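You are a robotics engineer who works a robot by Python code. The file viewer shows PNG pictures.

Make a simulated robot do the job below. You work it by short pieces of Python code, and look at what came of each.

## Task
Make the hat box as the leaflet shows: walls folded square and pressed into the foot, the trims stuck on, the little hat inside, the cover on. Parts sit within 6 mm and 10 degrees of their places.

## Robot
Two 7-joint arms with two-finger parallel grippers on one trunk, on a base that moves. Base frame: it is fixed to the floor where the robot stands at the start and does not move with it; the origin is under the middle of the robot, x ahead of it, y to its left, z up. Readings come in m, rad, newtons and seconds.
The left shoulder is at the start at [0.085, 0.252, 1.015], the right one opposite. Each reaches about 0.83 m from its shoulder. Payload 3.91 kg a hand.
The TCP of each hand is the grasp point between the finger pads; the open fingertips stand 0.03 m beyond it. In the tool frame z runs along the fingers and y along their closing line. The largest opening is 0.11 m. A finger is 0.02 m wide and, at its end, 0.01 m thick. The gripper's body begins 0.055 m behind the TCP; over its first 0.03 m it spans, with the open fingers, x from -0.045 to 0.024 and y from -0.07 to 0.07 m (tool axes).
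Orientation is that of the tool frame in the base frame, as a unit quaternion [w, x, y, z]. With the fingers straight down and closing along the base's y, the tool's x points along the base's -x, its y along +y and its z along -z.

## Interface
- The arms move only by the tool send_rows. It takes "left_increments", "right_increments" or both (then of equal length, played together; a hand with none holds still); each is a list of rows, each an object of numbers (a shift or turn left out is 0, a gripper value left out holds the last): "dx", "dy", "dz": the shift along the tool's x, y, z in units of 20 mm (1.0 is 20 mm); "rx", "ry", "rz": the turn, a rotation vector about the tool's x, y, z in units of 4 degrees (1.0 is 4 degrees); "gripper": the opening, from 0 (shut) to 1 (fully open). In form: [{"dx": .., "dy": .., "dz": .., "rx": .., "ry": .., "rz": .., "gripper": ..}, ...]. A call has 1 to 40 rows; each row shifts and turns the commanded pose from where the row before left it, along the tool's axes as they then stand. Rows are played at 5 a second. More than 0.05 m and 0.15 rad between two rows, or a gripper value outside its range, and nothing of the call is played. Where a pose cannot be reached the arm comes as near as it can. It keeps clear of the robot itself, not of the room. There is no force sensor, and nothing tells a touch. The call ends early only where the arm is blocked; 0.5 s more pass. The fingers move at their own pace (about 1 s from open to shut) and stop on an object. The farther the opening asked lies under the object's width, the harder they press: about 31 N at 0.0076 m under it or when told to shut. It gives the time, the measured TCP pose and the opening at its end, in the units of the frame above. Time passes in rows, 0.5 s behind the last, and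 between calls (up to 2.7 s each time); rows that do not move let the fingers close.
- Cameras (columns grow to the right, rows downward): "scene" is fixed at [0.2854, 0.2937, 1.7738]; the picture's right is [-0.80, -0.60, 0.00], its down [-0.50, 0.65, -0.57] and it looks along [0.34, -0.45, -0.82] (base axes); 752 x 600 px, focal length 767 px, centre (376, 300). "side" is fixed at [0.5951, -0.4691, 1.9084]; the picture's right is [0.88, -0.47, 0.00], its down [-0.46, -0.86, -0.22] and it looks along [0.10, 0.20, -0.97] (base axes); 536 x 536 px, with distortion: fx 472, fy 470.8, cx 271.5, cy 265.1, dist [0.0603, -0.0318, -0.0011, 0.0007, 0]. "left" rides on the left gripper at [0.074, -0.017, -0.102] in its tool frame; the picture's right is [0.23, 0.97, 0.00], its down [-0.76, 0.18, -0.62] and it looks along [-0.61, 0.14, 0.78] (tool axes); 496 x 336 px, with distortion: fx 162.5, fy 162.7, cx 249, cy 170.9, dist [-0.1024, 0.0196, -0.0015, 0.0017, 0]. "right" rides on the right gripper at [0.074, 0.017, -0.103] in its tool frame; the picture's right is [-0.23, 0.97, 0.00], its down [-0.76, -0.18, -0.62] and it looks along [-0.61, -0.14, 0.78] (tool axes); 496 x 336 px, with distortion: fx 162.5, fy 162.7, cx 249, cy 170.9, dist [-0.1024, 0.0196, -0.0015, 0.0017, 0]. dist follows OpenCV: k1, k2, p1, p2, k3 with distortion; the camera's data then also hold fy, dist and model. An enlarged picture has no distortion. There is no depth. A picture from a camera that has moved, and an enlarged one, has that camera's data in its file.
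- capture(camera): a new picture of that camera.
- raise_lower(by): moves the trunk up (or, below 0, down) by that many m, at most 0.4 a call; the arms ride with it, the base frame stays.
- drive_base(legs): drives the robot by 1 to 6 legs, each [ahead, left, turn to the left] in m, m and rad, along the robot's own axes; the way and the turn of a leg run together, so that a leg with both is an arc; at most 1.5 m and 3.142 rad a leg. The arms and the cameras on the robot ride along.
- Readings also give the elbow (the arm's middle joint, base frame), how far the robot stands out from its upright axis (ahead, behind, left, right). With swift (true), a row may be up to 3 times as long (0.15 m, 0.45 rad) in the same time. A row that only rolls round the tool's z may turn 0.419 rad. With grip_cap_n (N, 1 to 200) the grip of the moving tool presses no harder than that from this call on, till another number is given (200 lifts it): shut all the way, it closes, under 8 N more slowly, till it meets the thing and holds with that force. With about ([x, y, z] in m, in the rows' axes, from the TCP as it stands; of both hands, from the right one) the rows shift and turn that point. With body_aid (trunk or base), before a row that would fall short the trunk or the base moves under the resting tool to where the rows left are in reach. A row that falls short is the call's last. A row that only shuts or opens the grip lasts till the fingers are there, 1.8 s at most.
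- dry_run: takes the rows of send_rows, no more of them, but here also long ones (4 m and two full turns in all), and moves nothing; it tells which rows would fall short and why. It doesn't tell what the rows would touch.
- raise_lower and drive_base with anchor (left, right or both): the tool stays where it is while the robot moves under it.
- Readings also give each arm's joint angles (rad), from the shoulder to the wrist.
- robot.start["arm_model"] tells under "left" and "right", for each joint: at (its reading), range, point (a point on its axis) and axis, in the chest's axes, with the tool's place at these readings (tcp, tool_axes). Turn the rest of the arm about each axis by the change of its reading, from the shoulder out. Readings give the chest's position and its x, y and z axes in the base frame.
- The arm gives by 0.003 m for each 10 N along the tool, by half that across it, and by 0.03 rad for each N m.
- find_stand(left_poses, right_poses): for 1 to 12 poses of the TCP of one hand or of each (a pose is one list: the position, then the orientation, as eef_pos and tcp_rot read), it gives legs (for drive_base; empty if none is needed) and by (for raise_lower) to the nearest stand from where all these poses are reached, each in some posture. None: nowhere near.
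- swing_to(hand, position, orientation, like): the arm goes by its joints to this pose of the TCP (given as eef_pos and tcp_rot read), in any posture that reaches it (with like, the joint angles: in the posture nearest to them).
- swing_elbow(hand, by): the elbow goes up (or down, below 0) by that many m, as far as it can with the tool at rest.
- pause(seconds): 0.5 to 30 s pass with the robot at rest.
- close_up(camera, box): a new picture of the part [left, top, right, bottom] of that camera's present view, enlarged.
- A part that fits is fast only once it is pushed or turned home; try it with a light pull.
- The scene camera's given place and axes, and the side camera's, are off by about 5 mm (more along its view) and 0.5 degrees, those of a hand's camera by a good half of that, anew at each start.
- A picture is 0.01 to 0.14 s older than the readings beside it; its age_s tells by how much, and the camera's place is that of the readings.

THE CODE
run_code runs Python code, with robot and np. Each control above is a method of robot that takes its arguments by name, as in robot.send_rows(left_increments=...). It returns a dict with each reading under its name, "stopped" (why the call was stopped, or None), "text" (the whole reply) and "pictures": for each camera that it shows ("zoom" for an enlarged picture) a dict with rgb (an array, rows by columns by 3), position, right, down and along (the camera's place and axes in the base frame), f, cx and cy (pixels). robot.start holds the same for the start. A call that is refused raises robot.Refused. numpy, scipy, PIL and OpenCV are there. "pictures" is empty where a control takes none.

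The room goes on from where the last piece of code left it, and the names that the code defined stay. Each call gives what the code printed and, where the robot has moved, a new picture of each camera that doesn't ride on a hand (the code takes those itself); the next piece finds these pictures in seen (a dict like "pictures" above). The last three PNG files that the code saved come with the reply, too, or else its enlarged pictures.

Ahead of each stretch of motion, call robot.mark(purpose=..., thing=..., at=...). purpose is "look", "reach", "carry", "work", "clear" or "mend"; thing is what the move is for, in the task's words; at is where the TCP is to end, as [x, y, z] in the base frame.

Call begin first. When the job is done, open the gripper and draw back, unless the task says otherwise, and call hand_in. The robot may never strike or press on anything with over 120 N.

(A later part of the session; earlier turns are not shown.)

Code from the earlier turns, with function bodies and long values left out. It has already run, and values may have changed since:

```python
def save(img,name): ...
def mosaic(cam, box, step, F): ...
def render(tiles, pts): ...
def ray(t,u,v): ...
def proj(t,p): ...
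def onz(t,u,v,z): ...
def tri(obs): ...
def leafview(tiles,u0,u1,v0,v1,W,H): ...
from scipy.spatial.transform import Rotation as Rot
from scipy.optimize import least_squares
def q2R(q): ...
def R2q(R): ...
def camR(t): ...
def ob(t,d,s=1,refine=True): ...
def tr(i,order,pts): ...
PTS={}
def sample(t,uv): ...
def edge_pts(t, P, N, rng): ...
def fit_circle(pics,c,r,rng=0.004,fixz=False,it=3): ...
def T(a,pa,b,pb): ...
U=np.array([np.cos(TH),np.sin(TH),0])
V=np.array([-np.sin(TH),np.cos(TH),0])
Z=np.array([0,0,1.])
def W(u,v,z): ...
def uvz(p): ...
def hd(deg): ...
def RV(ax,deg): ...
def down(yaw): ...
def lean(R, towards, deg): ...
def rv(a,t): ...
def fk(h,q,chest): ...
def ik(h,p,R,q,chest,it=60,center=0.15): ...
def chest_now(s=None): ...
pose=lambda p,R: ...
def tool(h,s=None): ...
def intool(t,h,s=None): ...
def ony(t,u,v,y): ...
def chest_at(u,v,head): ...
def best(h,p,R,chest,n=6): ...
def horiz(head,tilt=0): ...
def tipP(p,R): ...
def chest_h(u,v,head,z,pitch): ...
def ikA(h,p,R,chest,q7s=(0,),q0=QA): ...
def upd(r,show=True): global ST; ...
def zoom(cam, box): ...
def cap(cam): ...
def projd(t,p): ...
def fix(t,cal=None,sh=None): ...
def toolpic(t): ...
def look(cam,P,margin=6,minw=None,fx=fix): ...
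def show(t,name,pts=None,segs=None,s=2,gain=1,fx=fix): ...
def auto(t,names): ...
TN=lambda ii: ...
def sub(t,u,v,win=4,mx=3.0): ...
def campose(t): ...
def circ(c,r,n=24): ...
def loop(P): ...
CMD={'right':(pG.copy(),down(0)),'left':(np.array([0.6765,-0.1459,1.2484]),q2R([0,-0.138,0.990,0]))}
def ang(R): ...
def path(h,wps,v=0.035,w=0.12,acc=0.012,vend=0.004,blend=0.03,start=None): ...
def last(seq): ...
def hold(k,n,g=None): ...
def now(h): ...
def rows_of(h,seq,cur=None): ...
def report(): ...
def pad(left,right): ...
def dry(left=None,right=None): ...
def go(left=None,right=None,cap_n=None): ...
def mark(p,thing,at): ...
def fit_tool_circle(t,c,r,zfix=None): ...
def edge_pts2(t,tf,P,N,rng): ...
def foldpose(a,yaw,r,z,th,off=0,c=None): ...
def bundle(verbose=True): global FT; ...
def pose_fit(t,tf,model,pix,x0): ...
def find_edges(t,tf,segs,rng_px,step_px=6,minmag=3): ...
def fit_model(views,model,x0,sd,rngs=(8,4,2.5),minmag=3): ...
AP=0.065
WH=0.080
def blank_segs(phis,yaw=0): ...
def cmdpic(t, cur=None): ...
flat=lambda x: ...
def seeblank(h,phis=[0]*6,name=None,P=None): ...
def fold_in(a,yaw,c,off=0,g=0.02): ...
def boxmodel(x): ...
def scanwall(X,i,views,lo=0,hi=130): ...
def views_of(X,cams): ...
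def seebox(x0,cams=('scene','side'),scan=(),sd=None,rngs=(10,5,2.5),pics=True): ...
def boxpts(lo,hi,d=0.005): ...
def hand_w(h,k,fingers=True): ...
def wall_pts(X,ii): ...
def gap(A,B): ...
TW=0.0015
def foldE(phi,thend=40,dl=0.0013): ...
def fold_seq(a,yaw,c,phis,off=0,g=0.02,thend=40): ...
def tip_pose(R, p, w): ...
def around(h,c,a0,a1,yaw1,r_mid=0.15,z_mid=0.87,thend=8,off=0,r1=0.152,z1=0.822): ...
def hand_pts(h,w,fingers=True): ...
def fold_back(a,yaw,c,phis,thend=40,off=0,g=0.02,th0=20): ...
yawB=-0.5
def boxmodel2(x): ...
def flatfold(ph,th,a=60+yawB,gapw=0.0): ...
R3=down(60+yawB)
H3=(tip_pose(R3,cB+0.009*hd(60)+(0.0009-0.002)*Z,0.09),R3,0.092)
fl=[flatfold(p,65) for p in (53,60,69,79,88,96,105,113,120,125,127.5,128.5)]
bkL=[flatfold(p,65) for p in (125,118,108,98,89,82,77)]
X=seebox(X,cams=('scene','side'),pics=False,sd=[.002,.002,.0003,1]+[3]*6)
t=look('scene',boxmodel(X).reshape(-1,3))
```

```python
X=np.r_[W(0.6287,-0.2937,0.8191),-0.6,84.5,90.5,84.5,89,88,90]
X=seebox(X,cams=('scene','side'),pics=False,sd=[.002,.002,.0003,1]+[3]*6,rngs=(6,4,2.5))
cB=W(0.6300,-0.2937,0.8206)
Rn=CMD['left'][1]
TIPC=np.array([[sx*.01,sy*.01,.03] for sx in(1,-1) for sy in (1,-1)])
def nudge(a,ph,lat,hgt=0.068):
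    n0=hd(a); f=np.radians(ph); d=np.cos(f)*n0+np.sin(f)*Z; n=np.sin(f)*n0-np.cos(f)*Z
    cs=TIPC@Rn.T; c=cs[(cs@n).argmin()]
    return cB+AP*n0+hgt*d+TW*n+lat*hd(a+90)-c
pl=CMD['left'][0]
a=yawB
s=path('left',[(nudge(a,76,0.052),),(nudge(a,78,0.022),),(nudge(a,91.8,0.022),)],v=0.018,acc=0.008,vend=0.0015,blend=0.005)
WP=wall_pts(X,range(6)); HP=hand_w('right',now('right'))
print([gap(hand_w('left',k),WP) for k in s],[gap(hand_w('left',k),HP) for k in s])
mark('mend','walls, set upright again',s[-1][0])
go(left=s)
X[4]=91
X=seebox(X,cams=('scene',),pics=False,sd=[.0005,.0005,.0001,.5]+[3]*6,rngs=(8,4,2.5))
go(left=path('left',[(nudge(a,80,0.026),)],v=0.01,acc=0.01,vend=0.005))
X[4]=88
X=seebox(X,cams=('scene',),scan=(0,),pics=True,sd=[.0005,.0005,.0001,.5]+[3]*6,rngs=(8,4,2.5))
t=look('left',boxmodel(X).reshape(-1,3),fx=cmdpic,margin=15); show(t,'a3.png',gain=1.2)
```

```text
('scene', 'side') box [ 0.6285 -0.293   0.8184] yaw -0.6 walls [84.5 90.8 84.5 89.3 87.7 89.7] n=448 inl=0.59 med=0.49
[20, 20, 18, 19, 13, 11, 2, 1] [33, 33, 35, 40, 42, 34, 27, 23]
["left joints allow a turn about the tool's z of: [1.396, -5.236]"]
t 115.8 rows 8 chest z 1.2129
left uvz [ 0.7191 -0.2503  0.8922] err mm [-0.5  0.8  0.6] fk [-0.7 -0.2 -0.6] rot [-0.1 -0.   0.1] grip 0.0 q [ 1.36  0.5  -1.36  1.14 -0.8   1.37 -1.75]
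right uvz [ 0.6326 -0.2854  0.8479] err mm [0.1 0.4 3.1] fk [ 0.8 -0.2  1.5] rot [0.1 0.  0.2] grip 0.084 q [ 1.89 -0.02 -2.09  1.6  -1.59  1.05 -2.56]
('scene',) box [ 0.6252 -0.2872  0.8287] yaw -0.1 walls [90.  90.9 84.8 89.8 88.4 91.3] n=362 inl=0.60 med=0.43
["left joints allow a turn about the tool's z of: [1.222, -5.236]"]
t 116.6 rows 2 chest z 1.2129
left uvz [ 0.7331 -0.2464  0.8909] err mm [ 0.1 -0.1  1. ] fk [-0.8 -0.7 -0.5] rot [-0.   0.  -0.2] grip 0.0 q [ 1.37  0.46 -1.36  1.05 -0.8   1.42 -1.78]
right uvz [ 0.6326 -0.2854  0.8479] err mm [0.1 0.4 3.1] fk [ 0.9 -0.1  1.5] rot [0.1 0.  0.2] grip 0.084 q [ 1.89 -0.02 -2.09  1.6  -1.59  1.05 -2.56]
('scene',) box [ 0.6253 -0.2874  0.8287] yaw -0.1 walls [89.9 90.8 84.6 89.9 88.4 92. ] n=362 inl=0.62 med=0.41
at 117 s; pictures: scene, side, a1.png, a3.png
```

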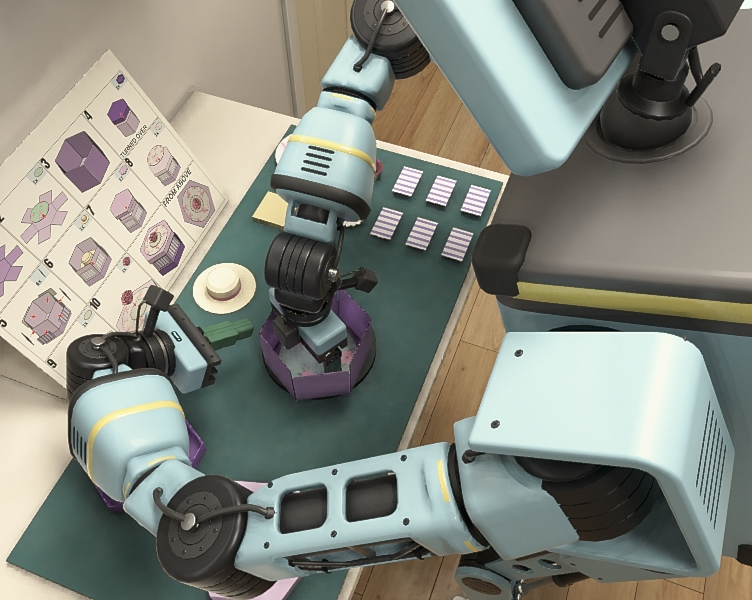

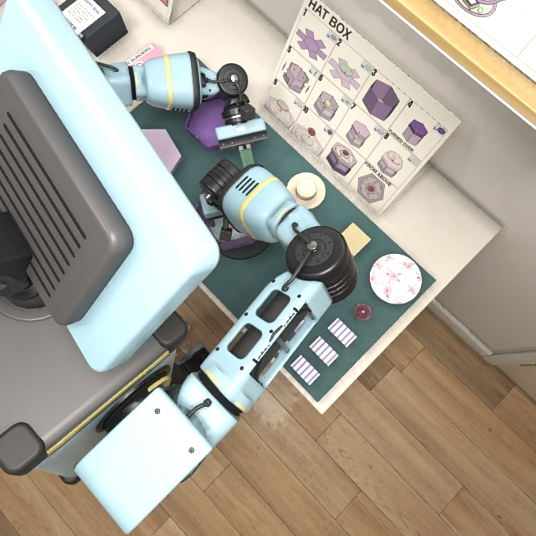

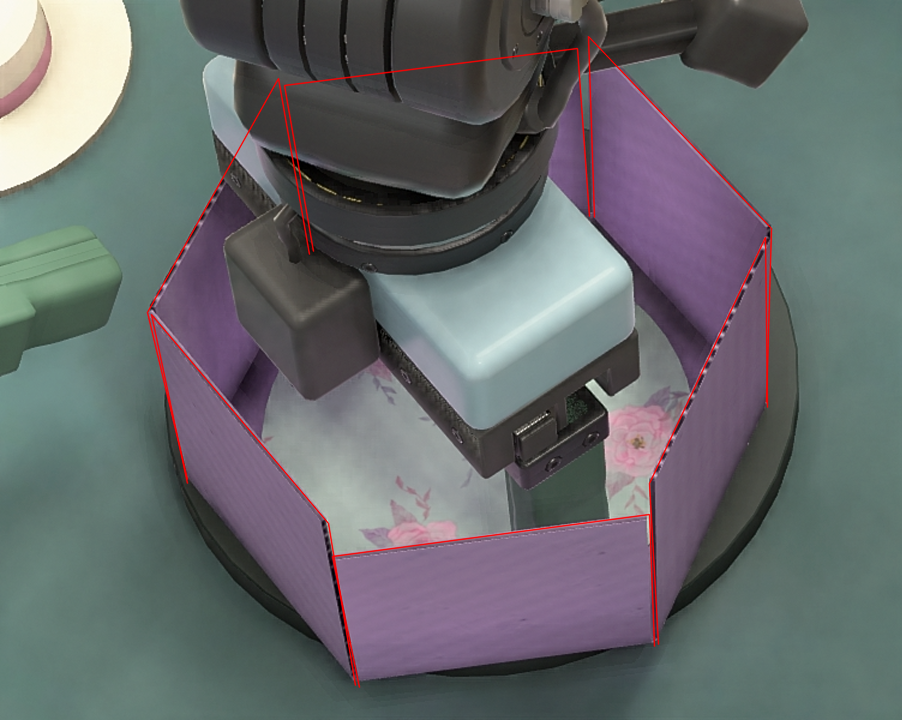

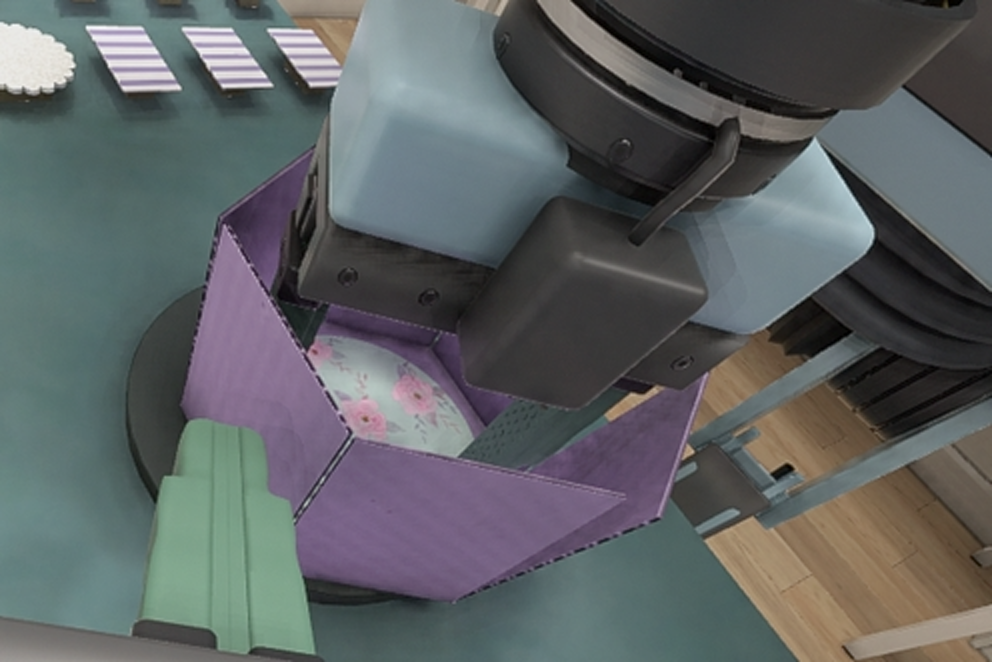

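```python
def fit_model(views,model,x0,sd,rngs=(8,4,2.5),minmag=3):
    x=np.array(x0,float); x0=x.copy(); sd=np.array(sd,float); n=len(x)
    def loss(z):
        rho=np.stack([np.log1p(z),1/(1+z),-1/(1+z)**2]); rho[:,-n:]=np.stack([z[-n:],np.ones(n),np.zeros(n)]); return rho
    for rg in rngs:
        S=model(x); E=[]
        for v in views:
            ii=np.array(v[2] if len(v)>2 else range(len(S))); e=find_edges(v[0],v[1],S[ii],rg,minmag=minmag)
            if e: E.append((v[1],ii[[k[0] for k in e]],np.array([k[1] for k in e])))
        def res(x):
            S=model(x); r=[]
            for tf,ii,uv in E:
                a=proj(tf,S[ii,0]); d=proj(tf,S[ii,1])-a; d/=np.linalg.norm(d,axis=1)[:,None]; e=uv-a
                r.append((e[:,0]*d[:,1]-e[:,1]*d[:,0])/(rg/5))
            return np.concatenate(r+[(x-x0)/sd])
        s=least_squares(res,x,loss=loss,x_scale=sd); x=s.x
    r=s.fun[:-n]*rg/5
    return x,f'n={len(r)} inl={np.mean(np.abs(r)<.7):.2f} med={np.median(np.abs(r)):.2f}'
X=np.r_[W(0.6287,-0.2937,0.8191),-0.6,90,90.5,84.5,89,88,90]
cB=W(0.6287,-0.2937,0.8197)
pr=CMD['right'][0]
TC={i:np.mean([PTS[f't{i}{o}'] for o in 'abcd'],0) for i in range(6)}
fullR=path('right',[(pr+0.105*Z,None,0.072),(W(0.60,-0.47,0.98),down(0),0.075),(W(0.57,-0.55,0.95),down(-90),0.075),(TC[1]*[1,1,0]+0.90*Z,down(-180),0.075)],v=0.035,w=0.14,blend=0.02)
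Rp=down(30+yawB); pp=cB+(AP+0.0045)*hd(120+yawB)+(0.080+0.012+0.03)*Z
pl=CMD['left'][0]
sL=path('left',[(W(0.70,-0.17,0.955),lean(down(50),65,35),0.015),(pp+0.01*Z+0.01*hd(100),Rp,0.034),(pp,Rp,0.034)],v=0.03,w=0.125,vend=0.003,blend=0.025)
print(len(fullR),len(sL))
n=len(sL); S,_=pad(sL,fullR[:n]); WP=wall_pts(X,range(6))
print([gap(hand_w('left',k),WP) for k in S['left']]); print([gap(hand_w('right',k),hand_w('left',k2)) for k,k2 in zip(S['right'],S['left'])])
dry(left=sL,right=fullR)
```

```text
36 14
[13, 9, 17, 32, 48, 59, 50, 37, 29, 24, 25, 25, 23, 19]
[37, 41, 54, 69, 72, 80, 78, 68, 67, 84, 98, 114, 118, 114]
every row is in reach
at 117 s; pictures: scene, side
```

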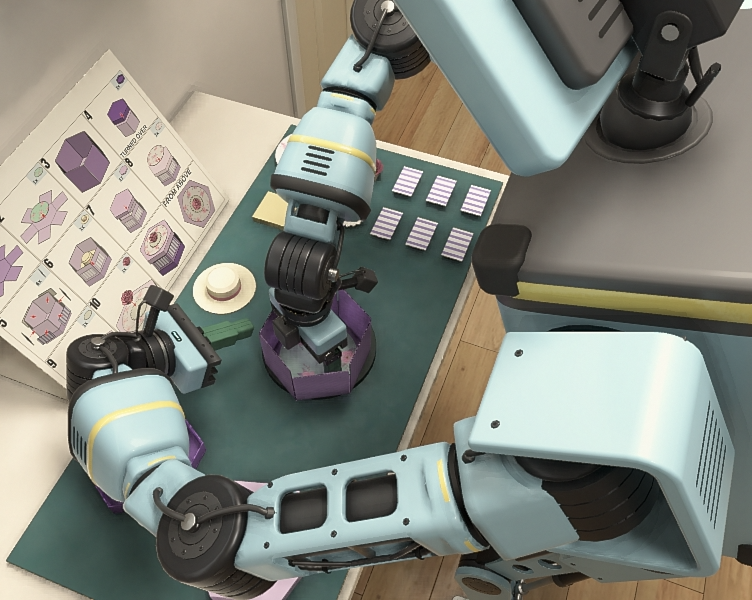

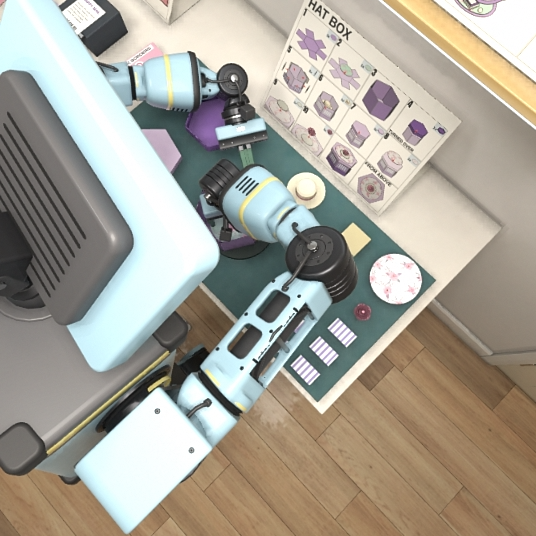

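```python
sR=path('right',[(pr+0.105*Z,None,0.072),(W(0.59,-0.48,0.97),down(0),0.075)],v=0.03,w=0.13,blend=0.02)
pp=cB+(AP+0.004)*hd(120+yawB)+(0.080-0.035+0.03)*Z
sL=path('left',[(W(0.71,-0.17,0.955),lean(down(50),65,35),0.015),(pp+0.06*Z+0.004*hd(100),Rp,0.034),(pp,Rp,0.03)],v=0.03,w=0.125,vend=0.003,blend=0.018)
sL=hold(now('left'),1)+sL
S,_=pad(sL,sR); print([gap(hand_w('left',k),WP) for k in S['left']]); print([gap(hand_w('right',k),hand_w('left',k2)) for k,k2 in zip(S['right'],S['left'])])
mark('reach','folded box',pp)
go(left=sL,right=sR)
X=seebox(X,cams=('scene','side'),pics=False,sd=[.002,.002,.0003,1]+[3]*6,rngs=(6,4,2.5))
xl=seebox(X,cams=('left',),pics=True,sd=[.003,.003,.003,1]+[1]*6)
t=look('right',boxmodel(X).reshape(-1,3),fx=cmdpic,margin=15); show(t,'a3.png',gain=1.2)
```

```text
[15, 13, 10, 18, 34, 51, 64, 53, 39, 30, 26, 29, 23, 14, 12, 11]
[37, 44, 51, 62, 78, 93, 101, 97, 84, 79, 91, 100, 109, 116, 115, 115]
["left joints allow a turn about the tool's z of: [2.094, -4.363]", "right joints allow a turn about the tool's z of: [4.538, -1.396]"]
t 120.7 rows 16 chest z 1.2182
left uvz [ 0.5947 -0.2336  0.8947] err mm [ 0.1 -0.6 -0.5] fk [ 0.2 -0.4  0. ] rot [-0.1 -0.1  0. ] grip 0.0302 q [ 1.71  0.55 -1.8   2.11 -1.87  1.37 -1.01]
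right uvz [ 0.59 -0.48  0.97] err mm [ 0.3  0.  -1.4] fk [ 0.3 -0.9 -0.3] rot [-0.  -0.1 -0.1] grip 0.075 q [ 2.23  0.62 -2.14  2.26 -1.57  1.11 -1.59]
('scene', 'side') box [ 0.6277 -0.2942  0.8189] yaw -0.5 walls [89.5 89.6 83.8 89.7 88.5 88.5] n=405 inl=0.61 med=0.40
('left',) box [ 0.6273 -0.2941  0.8216] yaw -0.7 walls [91.8 88.9 83.3 89.3 90.  91.6] n=267 inl=0.69 med=0.39
at 121 s; pictures: scene, side, a1.png, a3.png
```

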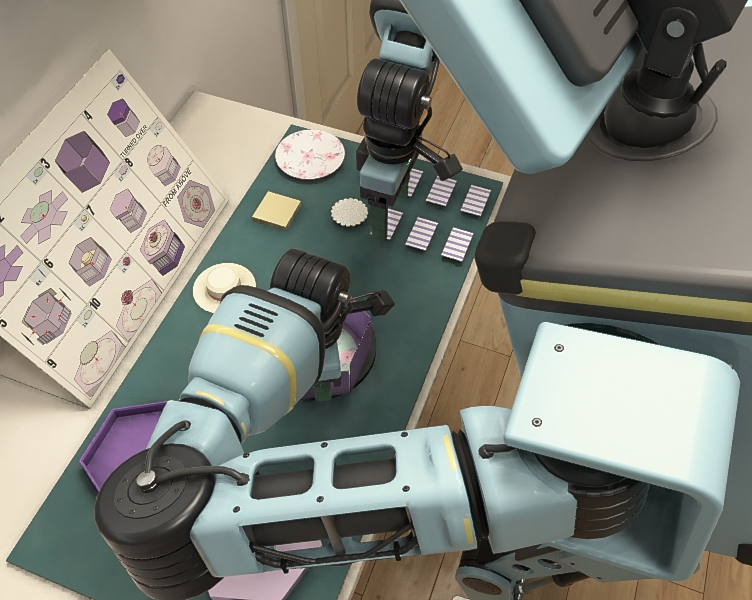

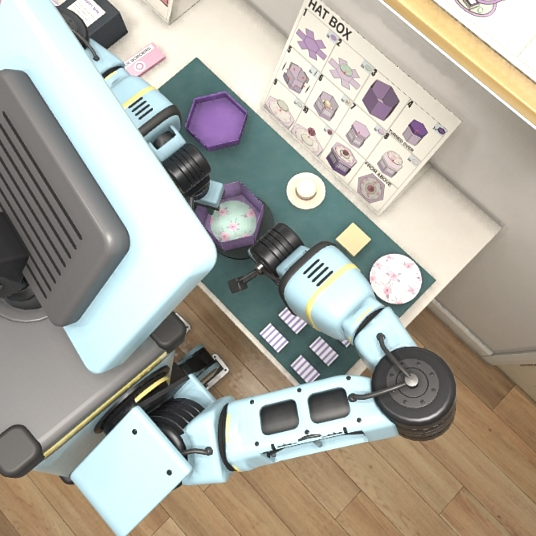

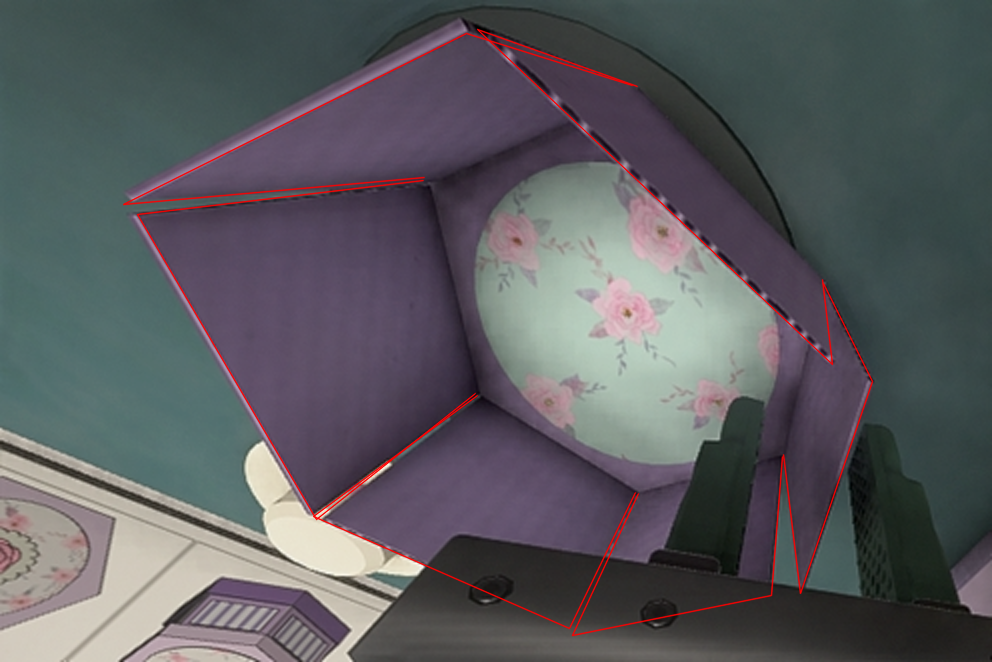

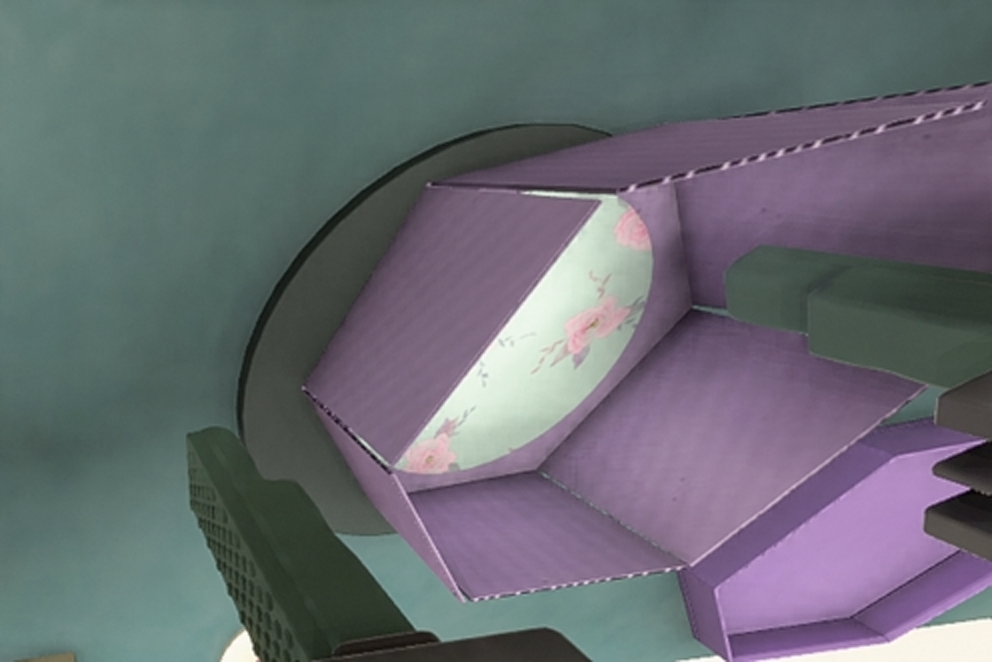

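```python
cB=W(0.6277,-0.2940,0.8197)
pp=cB+(AP+0.0012)*hd(120+yawB)+(0.080-0.035+0.03)*Z
p0=CMD['left'][0]
go(left=[(p0+(pp-p0)*f,Rp,g) for f,g in ((.3,.018),(.7,.008),(1,0.0),(1,0))],cap_n=25)
def disc3(t,tf,c,r=0.056,n0=Z):
    c=np.array(c,float); n=np.array(n0,float)
    def model(x):
        R=Rot.from_rotvec(x[3]*U+x[4]*V).as_matrix(); P=x[:3]+circ([0,0,0],r/np.cos(np.pi/72)**.67,36)@R.T; return np.stack([P[:-1],P[1:]],1)
    x,q=fit_model([(t,tf)],model,np.r_[c,n[:2] if len(n)==2 else [0,0]],[.01,.01,.01,.2,.2],rngs=(20,10,4,2.5),minmag=8); return x,q,model
t=look('left',circ(cB,.07),fx=cmdpic); x,q,md=disc3(t,cmdpic(t),cB+0.001*Z); print(uvz(x[:3]),np.degrees(x[3:]),q)
mark('carry','folded box',W(0.751,-0.015,0.887))
go(left=path('left',[(pp+0.022*Z,)],v=0.008,acc=0.005))
t=look('left',circ(cB+0.02*Z,.07),fx=cmdpic); x,q,md=disc3(t,cmdpic(t),x[:3]+0.018*Z); print(uvz(x[:3]),np.degrees(x[3:]),q); show(t,'a1.png',segs=list(md(x)),fx=cmdpic)
t=look('right',boxmodel(X).reshape(-1,3),fx=cmdpic,margin=25); show(t,'a3.png',gain=1.2)
```

```text
["left joints allow a turn about the tool's z of: [2.094, -4.363]"]
t 121.9 rows 4 chest z 1.2182
left uvz [ 0.5951 -0.2364  0.8947] err mm [-0.6 -1.1 -0.8] fk [ 0.6 -0.9  0.9] rot [0. 0. 0.] grip 0.0009 q [ 1.71  0.54 -1.8   2.1  -1.87  1.37 -1.01]
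right uvz [ 0.59 -0.48  0.97] err mm [ 0.2  0.1 -1.4] fk [-0.  -1.  -0.6] rot [ 0.1 -0.   0.2] grip 0.075 q [ 2.23  0.62 -2.14  2.26 -1.57  1.11 -1.59]
[ 0.6277 -0.2943  0.8206] [0.2633 0.1738] n=91 inl=0.97 med=0.13
["left joints allow a turn about the tool's z of: [1.92, -4.189]"]
t 123.0 rows 4 chest z 1.2182
left uvz [ 0.5951 -0.2364  0.9167] err mm [ 1.7 -1.  -0.9] fk [-0.4 -0.4 -0.4] rot [-0.1 -0.1  0. ] grip 0.0009 q [ 1.74  0.55 -1.77  2.13 -1.82  1.4  -1.  ]
right uvz [ 0.59 -0.48  0.97] err mm [ 0.2  0.1 -1.4] fk [ 0.  -1.  -0.6] rot [0.1 0.1 0.2] grip 0.075 q [ 2.23  0.62 -2.14  2.26 -1.57  1.11 -1.59]
[ 0.6274 -0.2938  0.8315] [8.6136 5.0161] n=78 inl=0.97 med=0.12
at 123 s; pictures: scene, side, a1.png, a3.png
```

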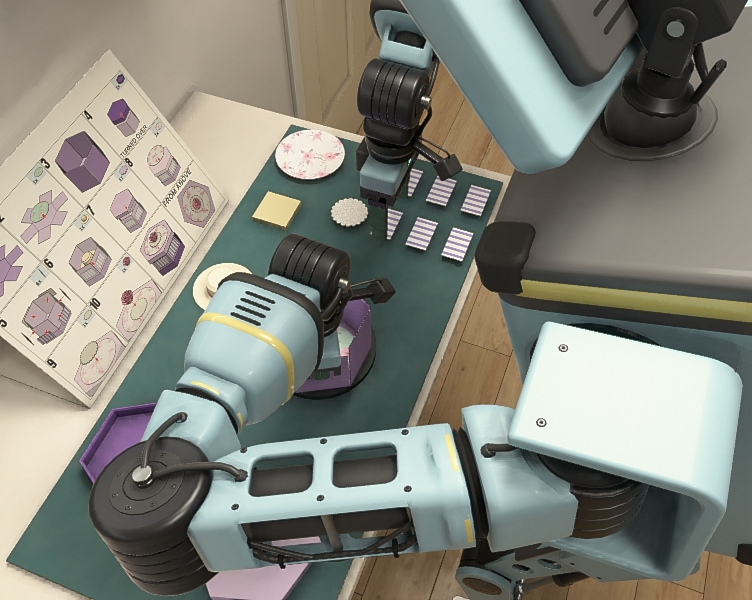

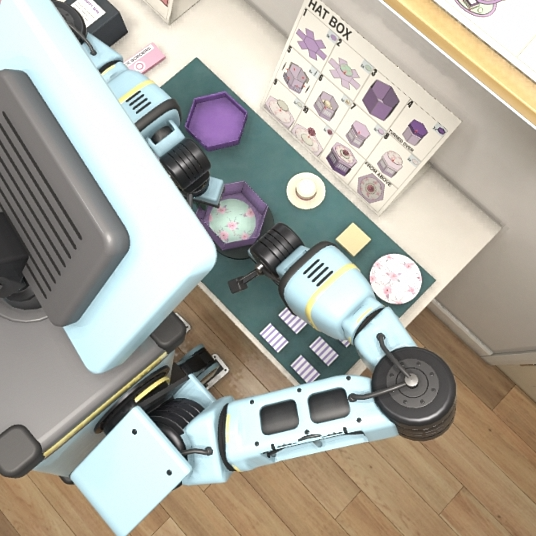

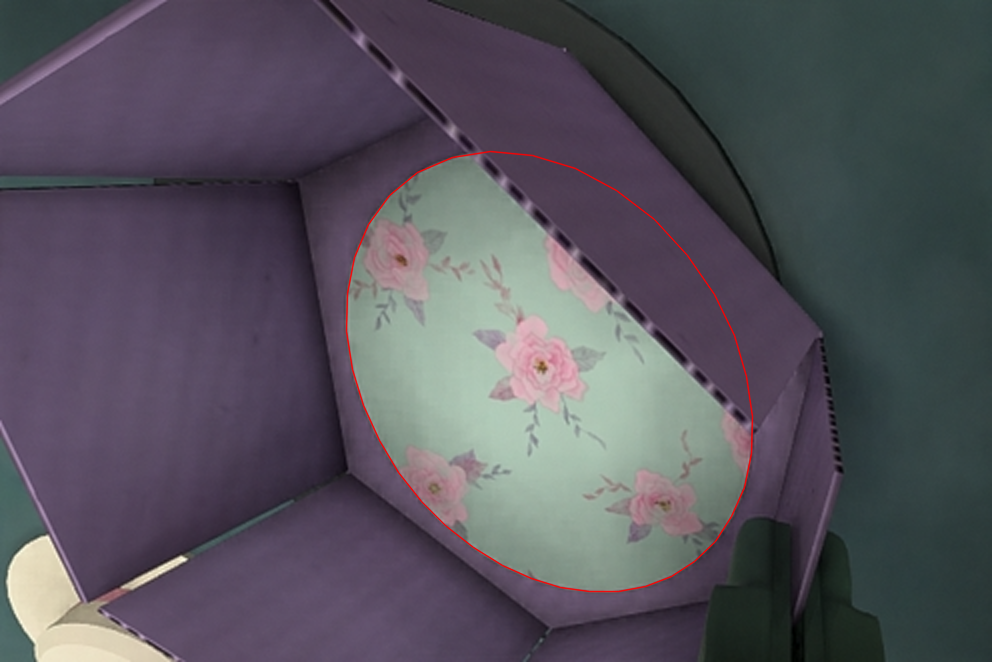

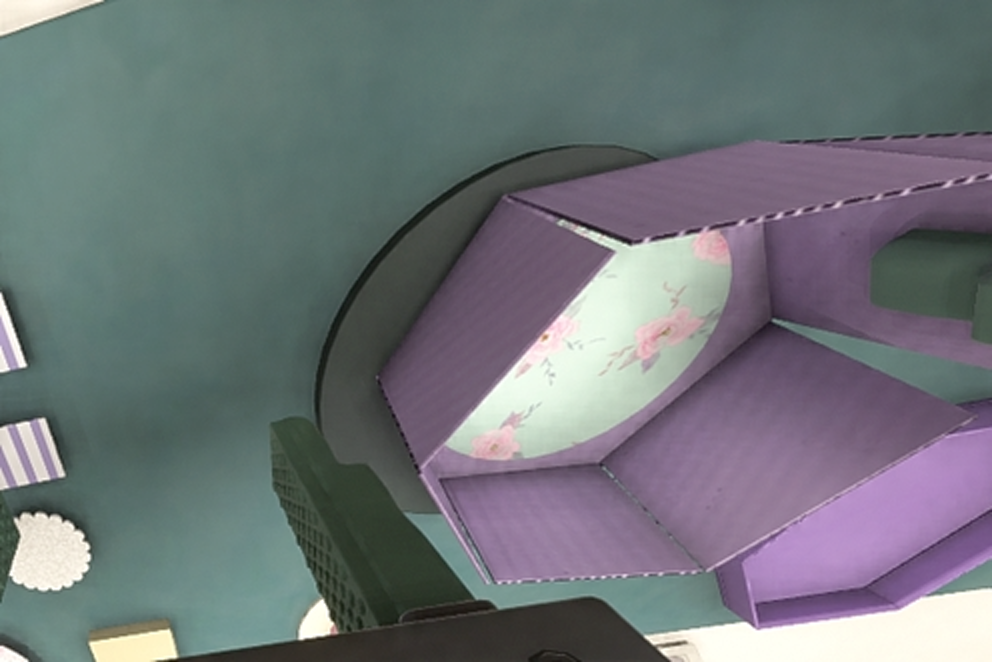

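```python
go(left=path('left',[(pp+0.042*Z,)],v=0.007,acc=0.005))
t=look('left',circ(cB+0.02*Z,.075),fx=cmdpic); x,q,md=disc3(t,cmdpic(t),x[:3]+0.012*Z,n0=x[3:]*1.6); print(uvz(x[:3]),np.degrees(x[3:]),q); show(t,'a1.png',segs=list(md(x)),fx=cmdpic)
t=look('right',boxmodel(X).reshape(-1,3),fx=cmdpic,margin=25); show(t,'a3.png',gain=1.2)
```

```text
["left joints allow a turn about the tool's z of: [1.92, -4.189]"]
t 124.3 rows 4 chest z 1.2182
left uvz [ 0.5951 -0.2364  0.9367] err mm [0.5 1.  0. ] fk [0.1 0.5 0.4] rot [0. 0. 0.] grip 0.0009 q [ 1.78  0.55 -1.74  2.15 -1.78  1.43 -1.  ]
right uvz [ 0.59 -0.48  0.97] err mm [ 0.4  0.1 -1.4] fk [ 0.  -0.9 -0.6] rot [0.1 0.1 0.2] grip 0.075 q [ 2.23  0.62 -2.14  2.26 -1.57  1.11 -1.59]
[ 0.6263 -0.2917  0.8413] [16.4082  9.4052] n=80 inl=0.99 med=0.10
at 124 s; pictures: scene, side, a1.png, a3.png
```

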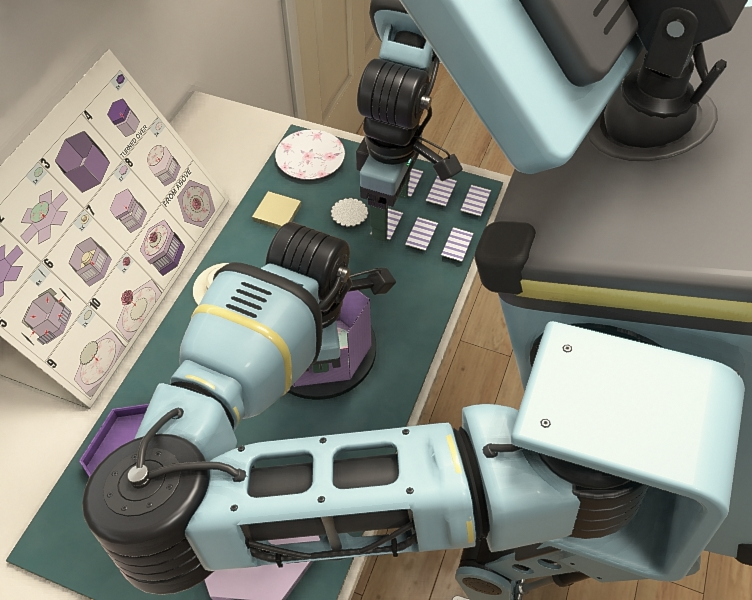

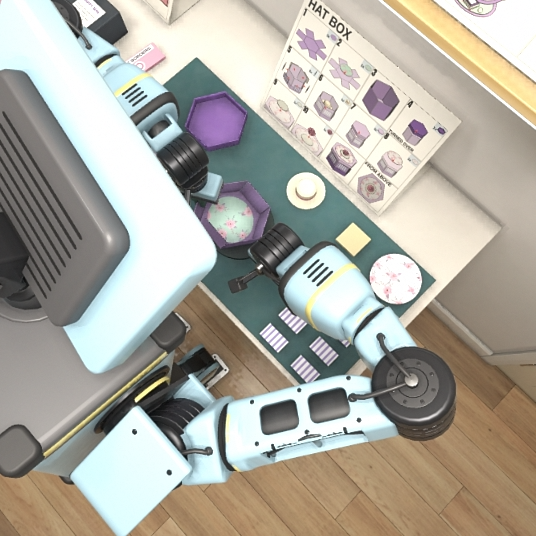

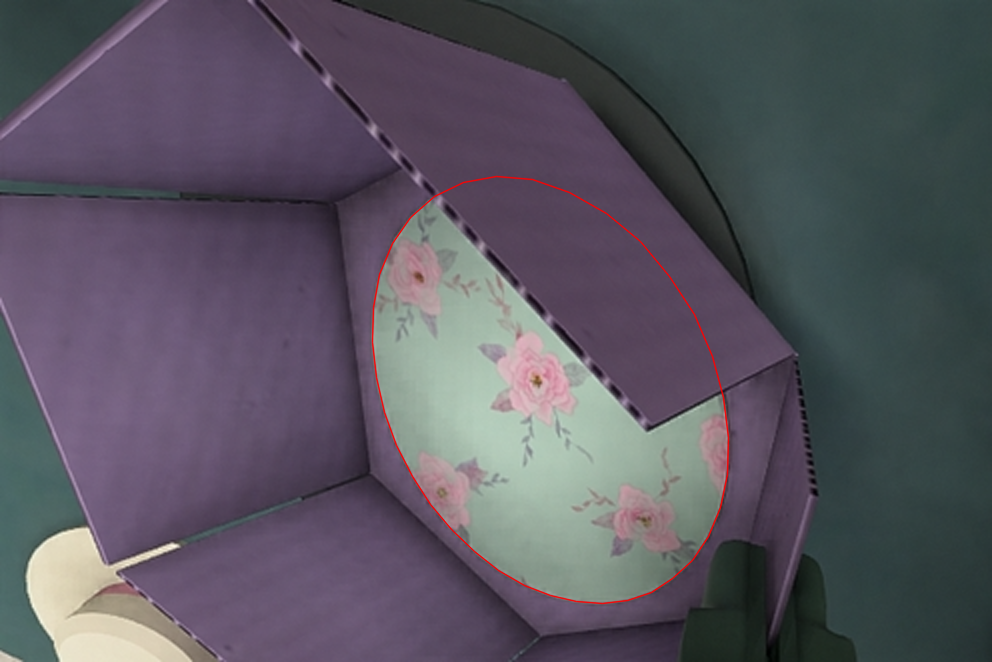

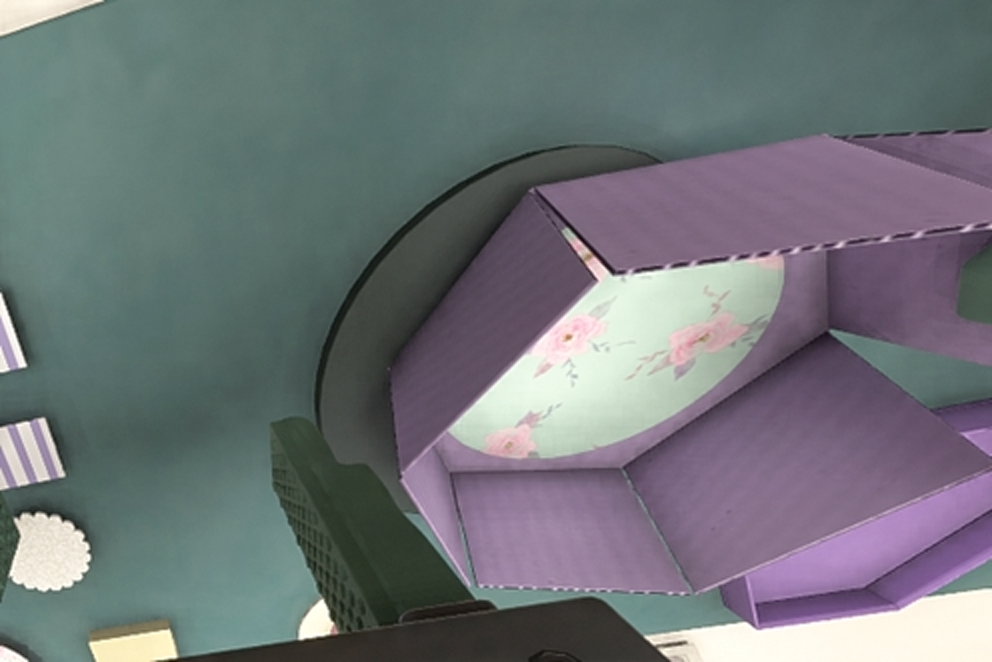

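```python
def rgrip(c,yaw,tilt=38,depth=0.024,lat=0.008,back=0):
    a=-60+yaw; R=lean(down(30+yaw),-150+yaw,tilt)
    tip=c+(AP+0.0008)*hd(a)+lat*hd(30+yaw)+(WH-depth)*Z
    return tip-(0.03+back)*R[:,2],R
FCc=W(0.7838,-0.0718,0.8115)
for nm,c in (('plate',cB),('over foot',FCc+0.045*Z),('foot',FCc)):
    p,R=rgrip(c,0); m,q,_=ikA('right',p,R,chest_now(),(-1.8,)); kl=(c+0.066*hd(120)+0.075*Z,down(30),0.001)
    x=np.r_[c,0,[90]*6]
    print(nm,round(m,2),q.round(2),'hands',gap(hand_w('right',(p,R,0.03)),hand_w('left',kl)),'walls',gap(hand_w('right',(p,R,0.026)),wall_pts(x,[0,1,2,3,4])),round(ikA('left',kl[0],kl[1],chest_now(),(-1.3,))[0],2))
mark('mend','folded box, set back for a two-handed hold',pp)
sL=path('left',[(pp,)],v=0.009,acc=0.005,vend=0.0015)
p1,R1=rgrip(cB,yawB,back=0.045)
sR=path('right',[(p1+0.012*Z+0.01*hd(-60),R1,0.03),(p1,R1,0.028)],v=0.025,vend=0.003)
sR=hold(now('right'),2)+sR
go(left=sL,right=sR)
t=look('left',circ(cB,.075),fx=cmdpic); x,q,md=disc3(t,cmdpic(t),cB+0.001*Z); print(uvz(x[:3]),np.degrees(x[3:]),q)
X[6]=90
X=seebox(X,cams=('scene','side'),pics=False,sd=[.002,.002,.0003,1]+[3]*6,rngs=(6,4,2.5))
xr=seebox(X,cams=('right',),pics=True,sd=[.003,.003,.003,1]+[1]*6)
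```

```text
plate 0.18 [ 1.57  0.49 -1.81  2.16 -2.68  1.22 -1.76] hands 8 walls 14 0.41
over foot 0.15 [ 1.61 -0.25 -1.59  1.   -2.33  1.   -2.23] hands 8 walls 14 0.49
foot 0.12 [ 1.53 -0.28 -1.63  0.9  -2.38  0.92 -2.23] hands 8 walls 14 0.55
["left joints allow a turn about the tool's z of: [2.094, -4.189]", "right joints allow a turn about the tool's z of: [5.411, -2.269]"]
t 127.1 rows 12 chest z 1.2147
left uvz [ 0.5951 -0.2364  0.8947] err mm [-0.2 -0.6  0.5] fk [-0.4 -1.4 -0.1] rot [0. 0. 0.] grip 0.0009 q [ 1.72  0.54 -1.8   2.11 -1.86  1.38 -1.  ]
right uvz [ 0.6269 -0.3701  0.9348] err mm [-0.4 -0.7  0.3] fk [-0.7 -1.7  0.6] rot [-0.1 -0.2  0.1] grip 0.0336 q [ 2.03  0.38 -2.18  2.32 -2.62  1.12 -1.34]
[ 0.6277 -0.2943  0.8206] [0.2931 0.1177] n=91 inl=0.96 med=0.12
('scene', 'side') box [ 0.6263 -0.2946  0.8182] yaw -0.5 walls [89.2 89.  90.1 89.8 88.4 88.3] n=373 inl=0.57 med=0.54
('right',) box [ 0.6257 -0.295   0.8197] yaw -1.1 walls [91.6 91.3 88.4 89.4 89.  89.7] n=336 inl=0.63 med=0.43
at 127 s; pictures: scene, side, a1.png
```

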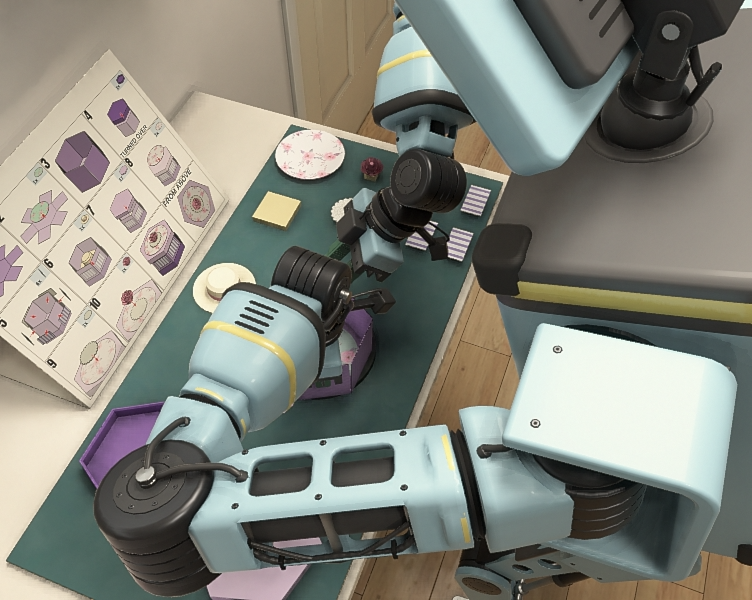

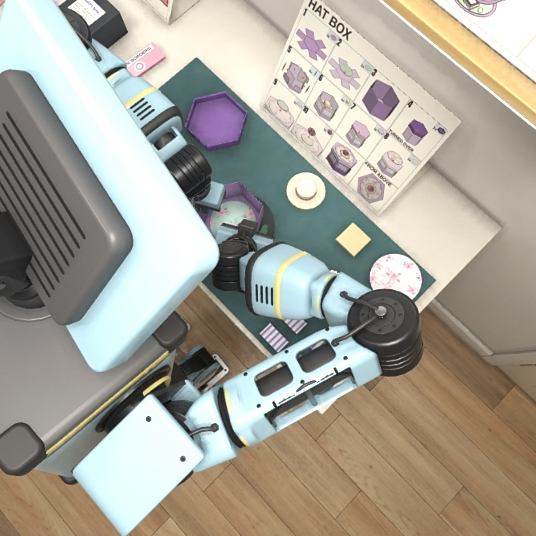

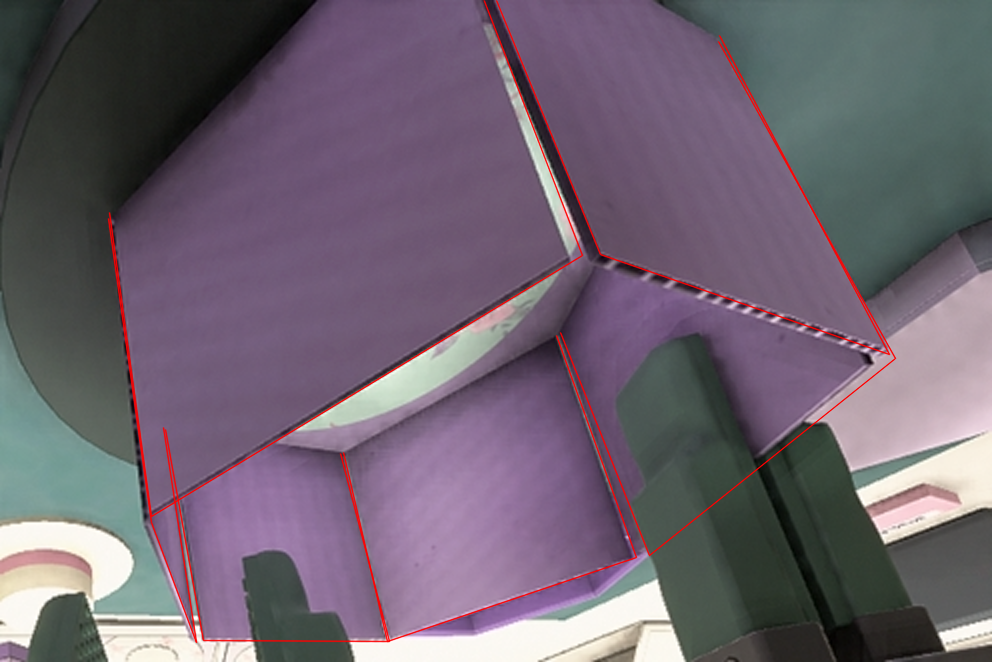

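```python
cB=W(0.6277,-0.2942,0.8197)
kl=now('left'); x=np.r_[cB,yawB,[90]*6]
for tilt,depth,lat in ((38,.024,.008),(42,.02,.002),(45,.02,.003),(48,.02,.004),(45,.018,0)):
    p,R=rgrip(cB,yawB,tilt,depth,lat); print(tilt,depth,lat,'hands',gap(hand_w('right',(p,R,0.001)),hand_w('left',kl)),'walls',gap(hand_w('right',(p,R,0.014)),wall_pts(x,[0,1,2,3,4])),round(ikA('right',p,R,chest_now(),(-1.8,))[0],2),round(ikA('right',*rgrip(FCc,0,tilt,depth,lat),chest_now(),(-1.8,))[0],2))
pR,RR=rgrip(cB,yawB,45,.02,.003)
inR=path('right',[(pR-0.02*RR[:,2]+0.012*Z,RR,0.022),(pR,RR,0.016)],v=0.015,acc=0.008,vend=0.002,blend=0.01)
print([gap(hand_w('right',k),wall_pts(x,range(6))) for k in inR])
def both(frames,c0,kL,kR):
    """frames: list of (centre, yaw change) of the box -> both hands' poses"""
    L=[];Rr=[]
    for c,dy in frames:
        Rz=RV(Z,dy); L.append((c+Rz@(kL[0]-c0),Rz@kL[1],kL[2])); Rr.append((c+Rz@(kR[0]-c0),Rz@kR[1],kR[2]))
    return L,Rr
def boxpath(c0,y0,wps,**kw):
    s=path('left',[(c,RV(Z,y),0) for c,y in wps],start=(c0,RV(Z,y0),0),**kw)
    return [(k[0],np.degrees(np.arctan2(k[1][1,0],k[1][0,0]))) for k in s]
fr=boxpath(cB,0,[(cB+0.035*Z,0),(FCc+0.045*Z,0.9),(FCc+0.028*Z,0.9)],v=0.022,acc=0.007,vend=0.002,blend=0.02)
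L,Rr=both(fr+[(FCc,0.9)],cB,(kl[0],kl[1],0),(pR,RR,0))
dry(left=hold(kl,len(inR))+L,right=inR+Rr)
```

```text
38 0.024 0.008 hands 8 walls 12 0.19 0.13
42 0.02 0.002 hands 16 walls 7 0.07 0.17
45 0.02 0.003 hands 18 walls 6 -0.09 0.18
48 0.02 0.004 hands 21 walls 4 -0.5 0.18
45 0.018 0 hands 21 walls 5 -0.09 0.19
[13, 11, 9, 8, 6]
every row is in reach
at 127 s; pictures: scene, side
```

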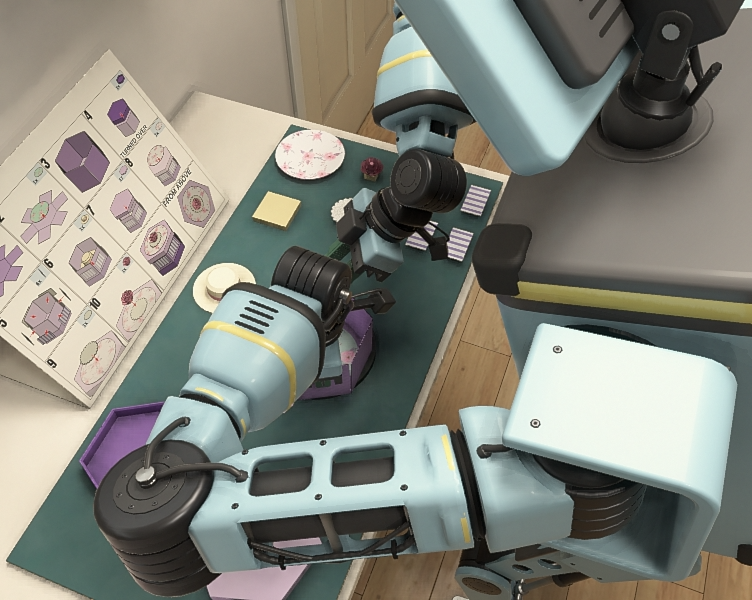

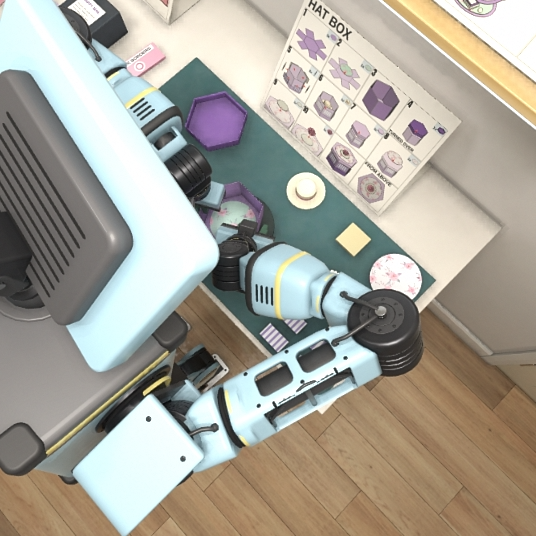

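```python
pR,RR=rgrip(cB,yawB,42,.02,.002)
inR=path('right',[(pR-0.02*RR[:,2]+0.012*Z,RR,0.022),(pR,RR,0.014)],v=0.015,acc=0.008,vend=0.002,blend=0.01)
mark('reach','folded box',pR)
go(right=inR)
t=look('right',[[.01,-.02,.03],[-.01,.02,.03],[.04,0,.0],[0,0,-.01]],fx=toolpic,margin=20); show(t,'a1.png',gain=1.3)
t=look('left',circ(cB+0.08*Z,.075),fx=cmdpic); show(t,'a2.png',gain=1.2)
```

```text
["right joints allow a turn about the tool's z of: [5.061, -2.269]"]
t 128.5 rows 5 chest z 1.2139
left uvz [ 0.5951 -0.2364  0.8947] err mm [-0.2 -0.8  0.6] fk [-0.  -2.3 -0.3] rot [-0.1 -0.1  0. ] grip 0.0009 q [ 1.73  0.54 -1.8   2.11 -1.86  1.38 -1.  ]
right uvz [ 0.6444 -0.3604  0.902 ] err mm [ 0.4 -1.1  0.6] fk [ 0.8 -1.9  0.2] rot [ 0.  -0.1  0.2] grip 0.0138 q [ 1.94  0.35 -2.22  2.22 -2.78  1.11 -1.3 ]
at 128 s; pictures: scene, side, a1.png, a2.png
```

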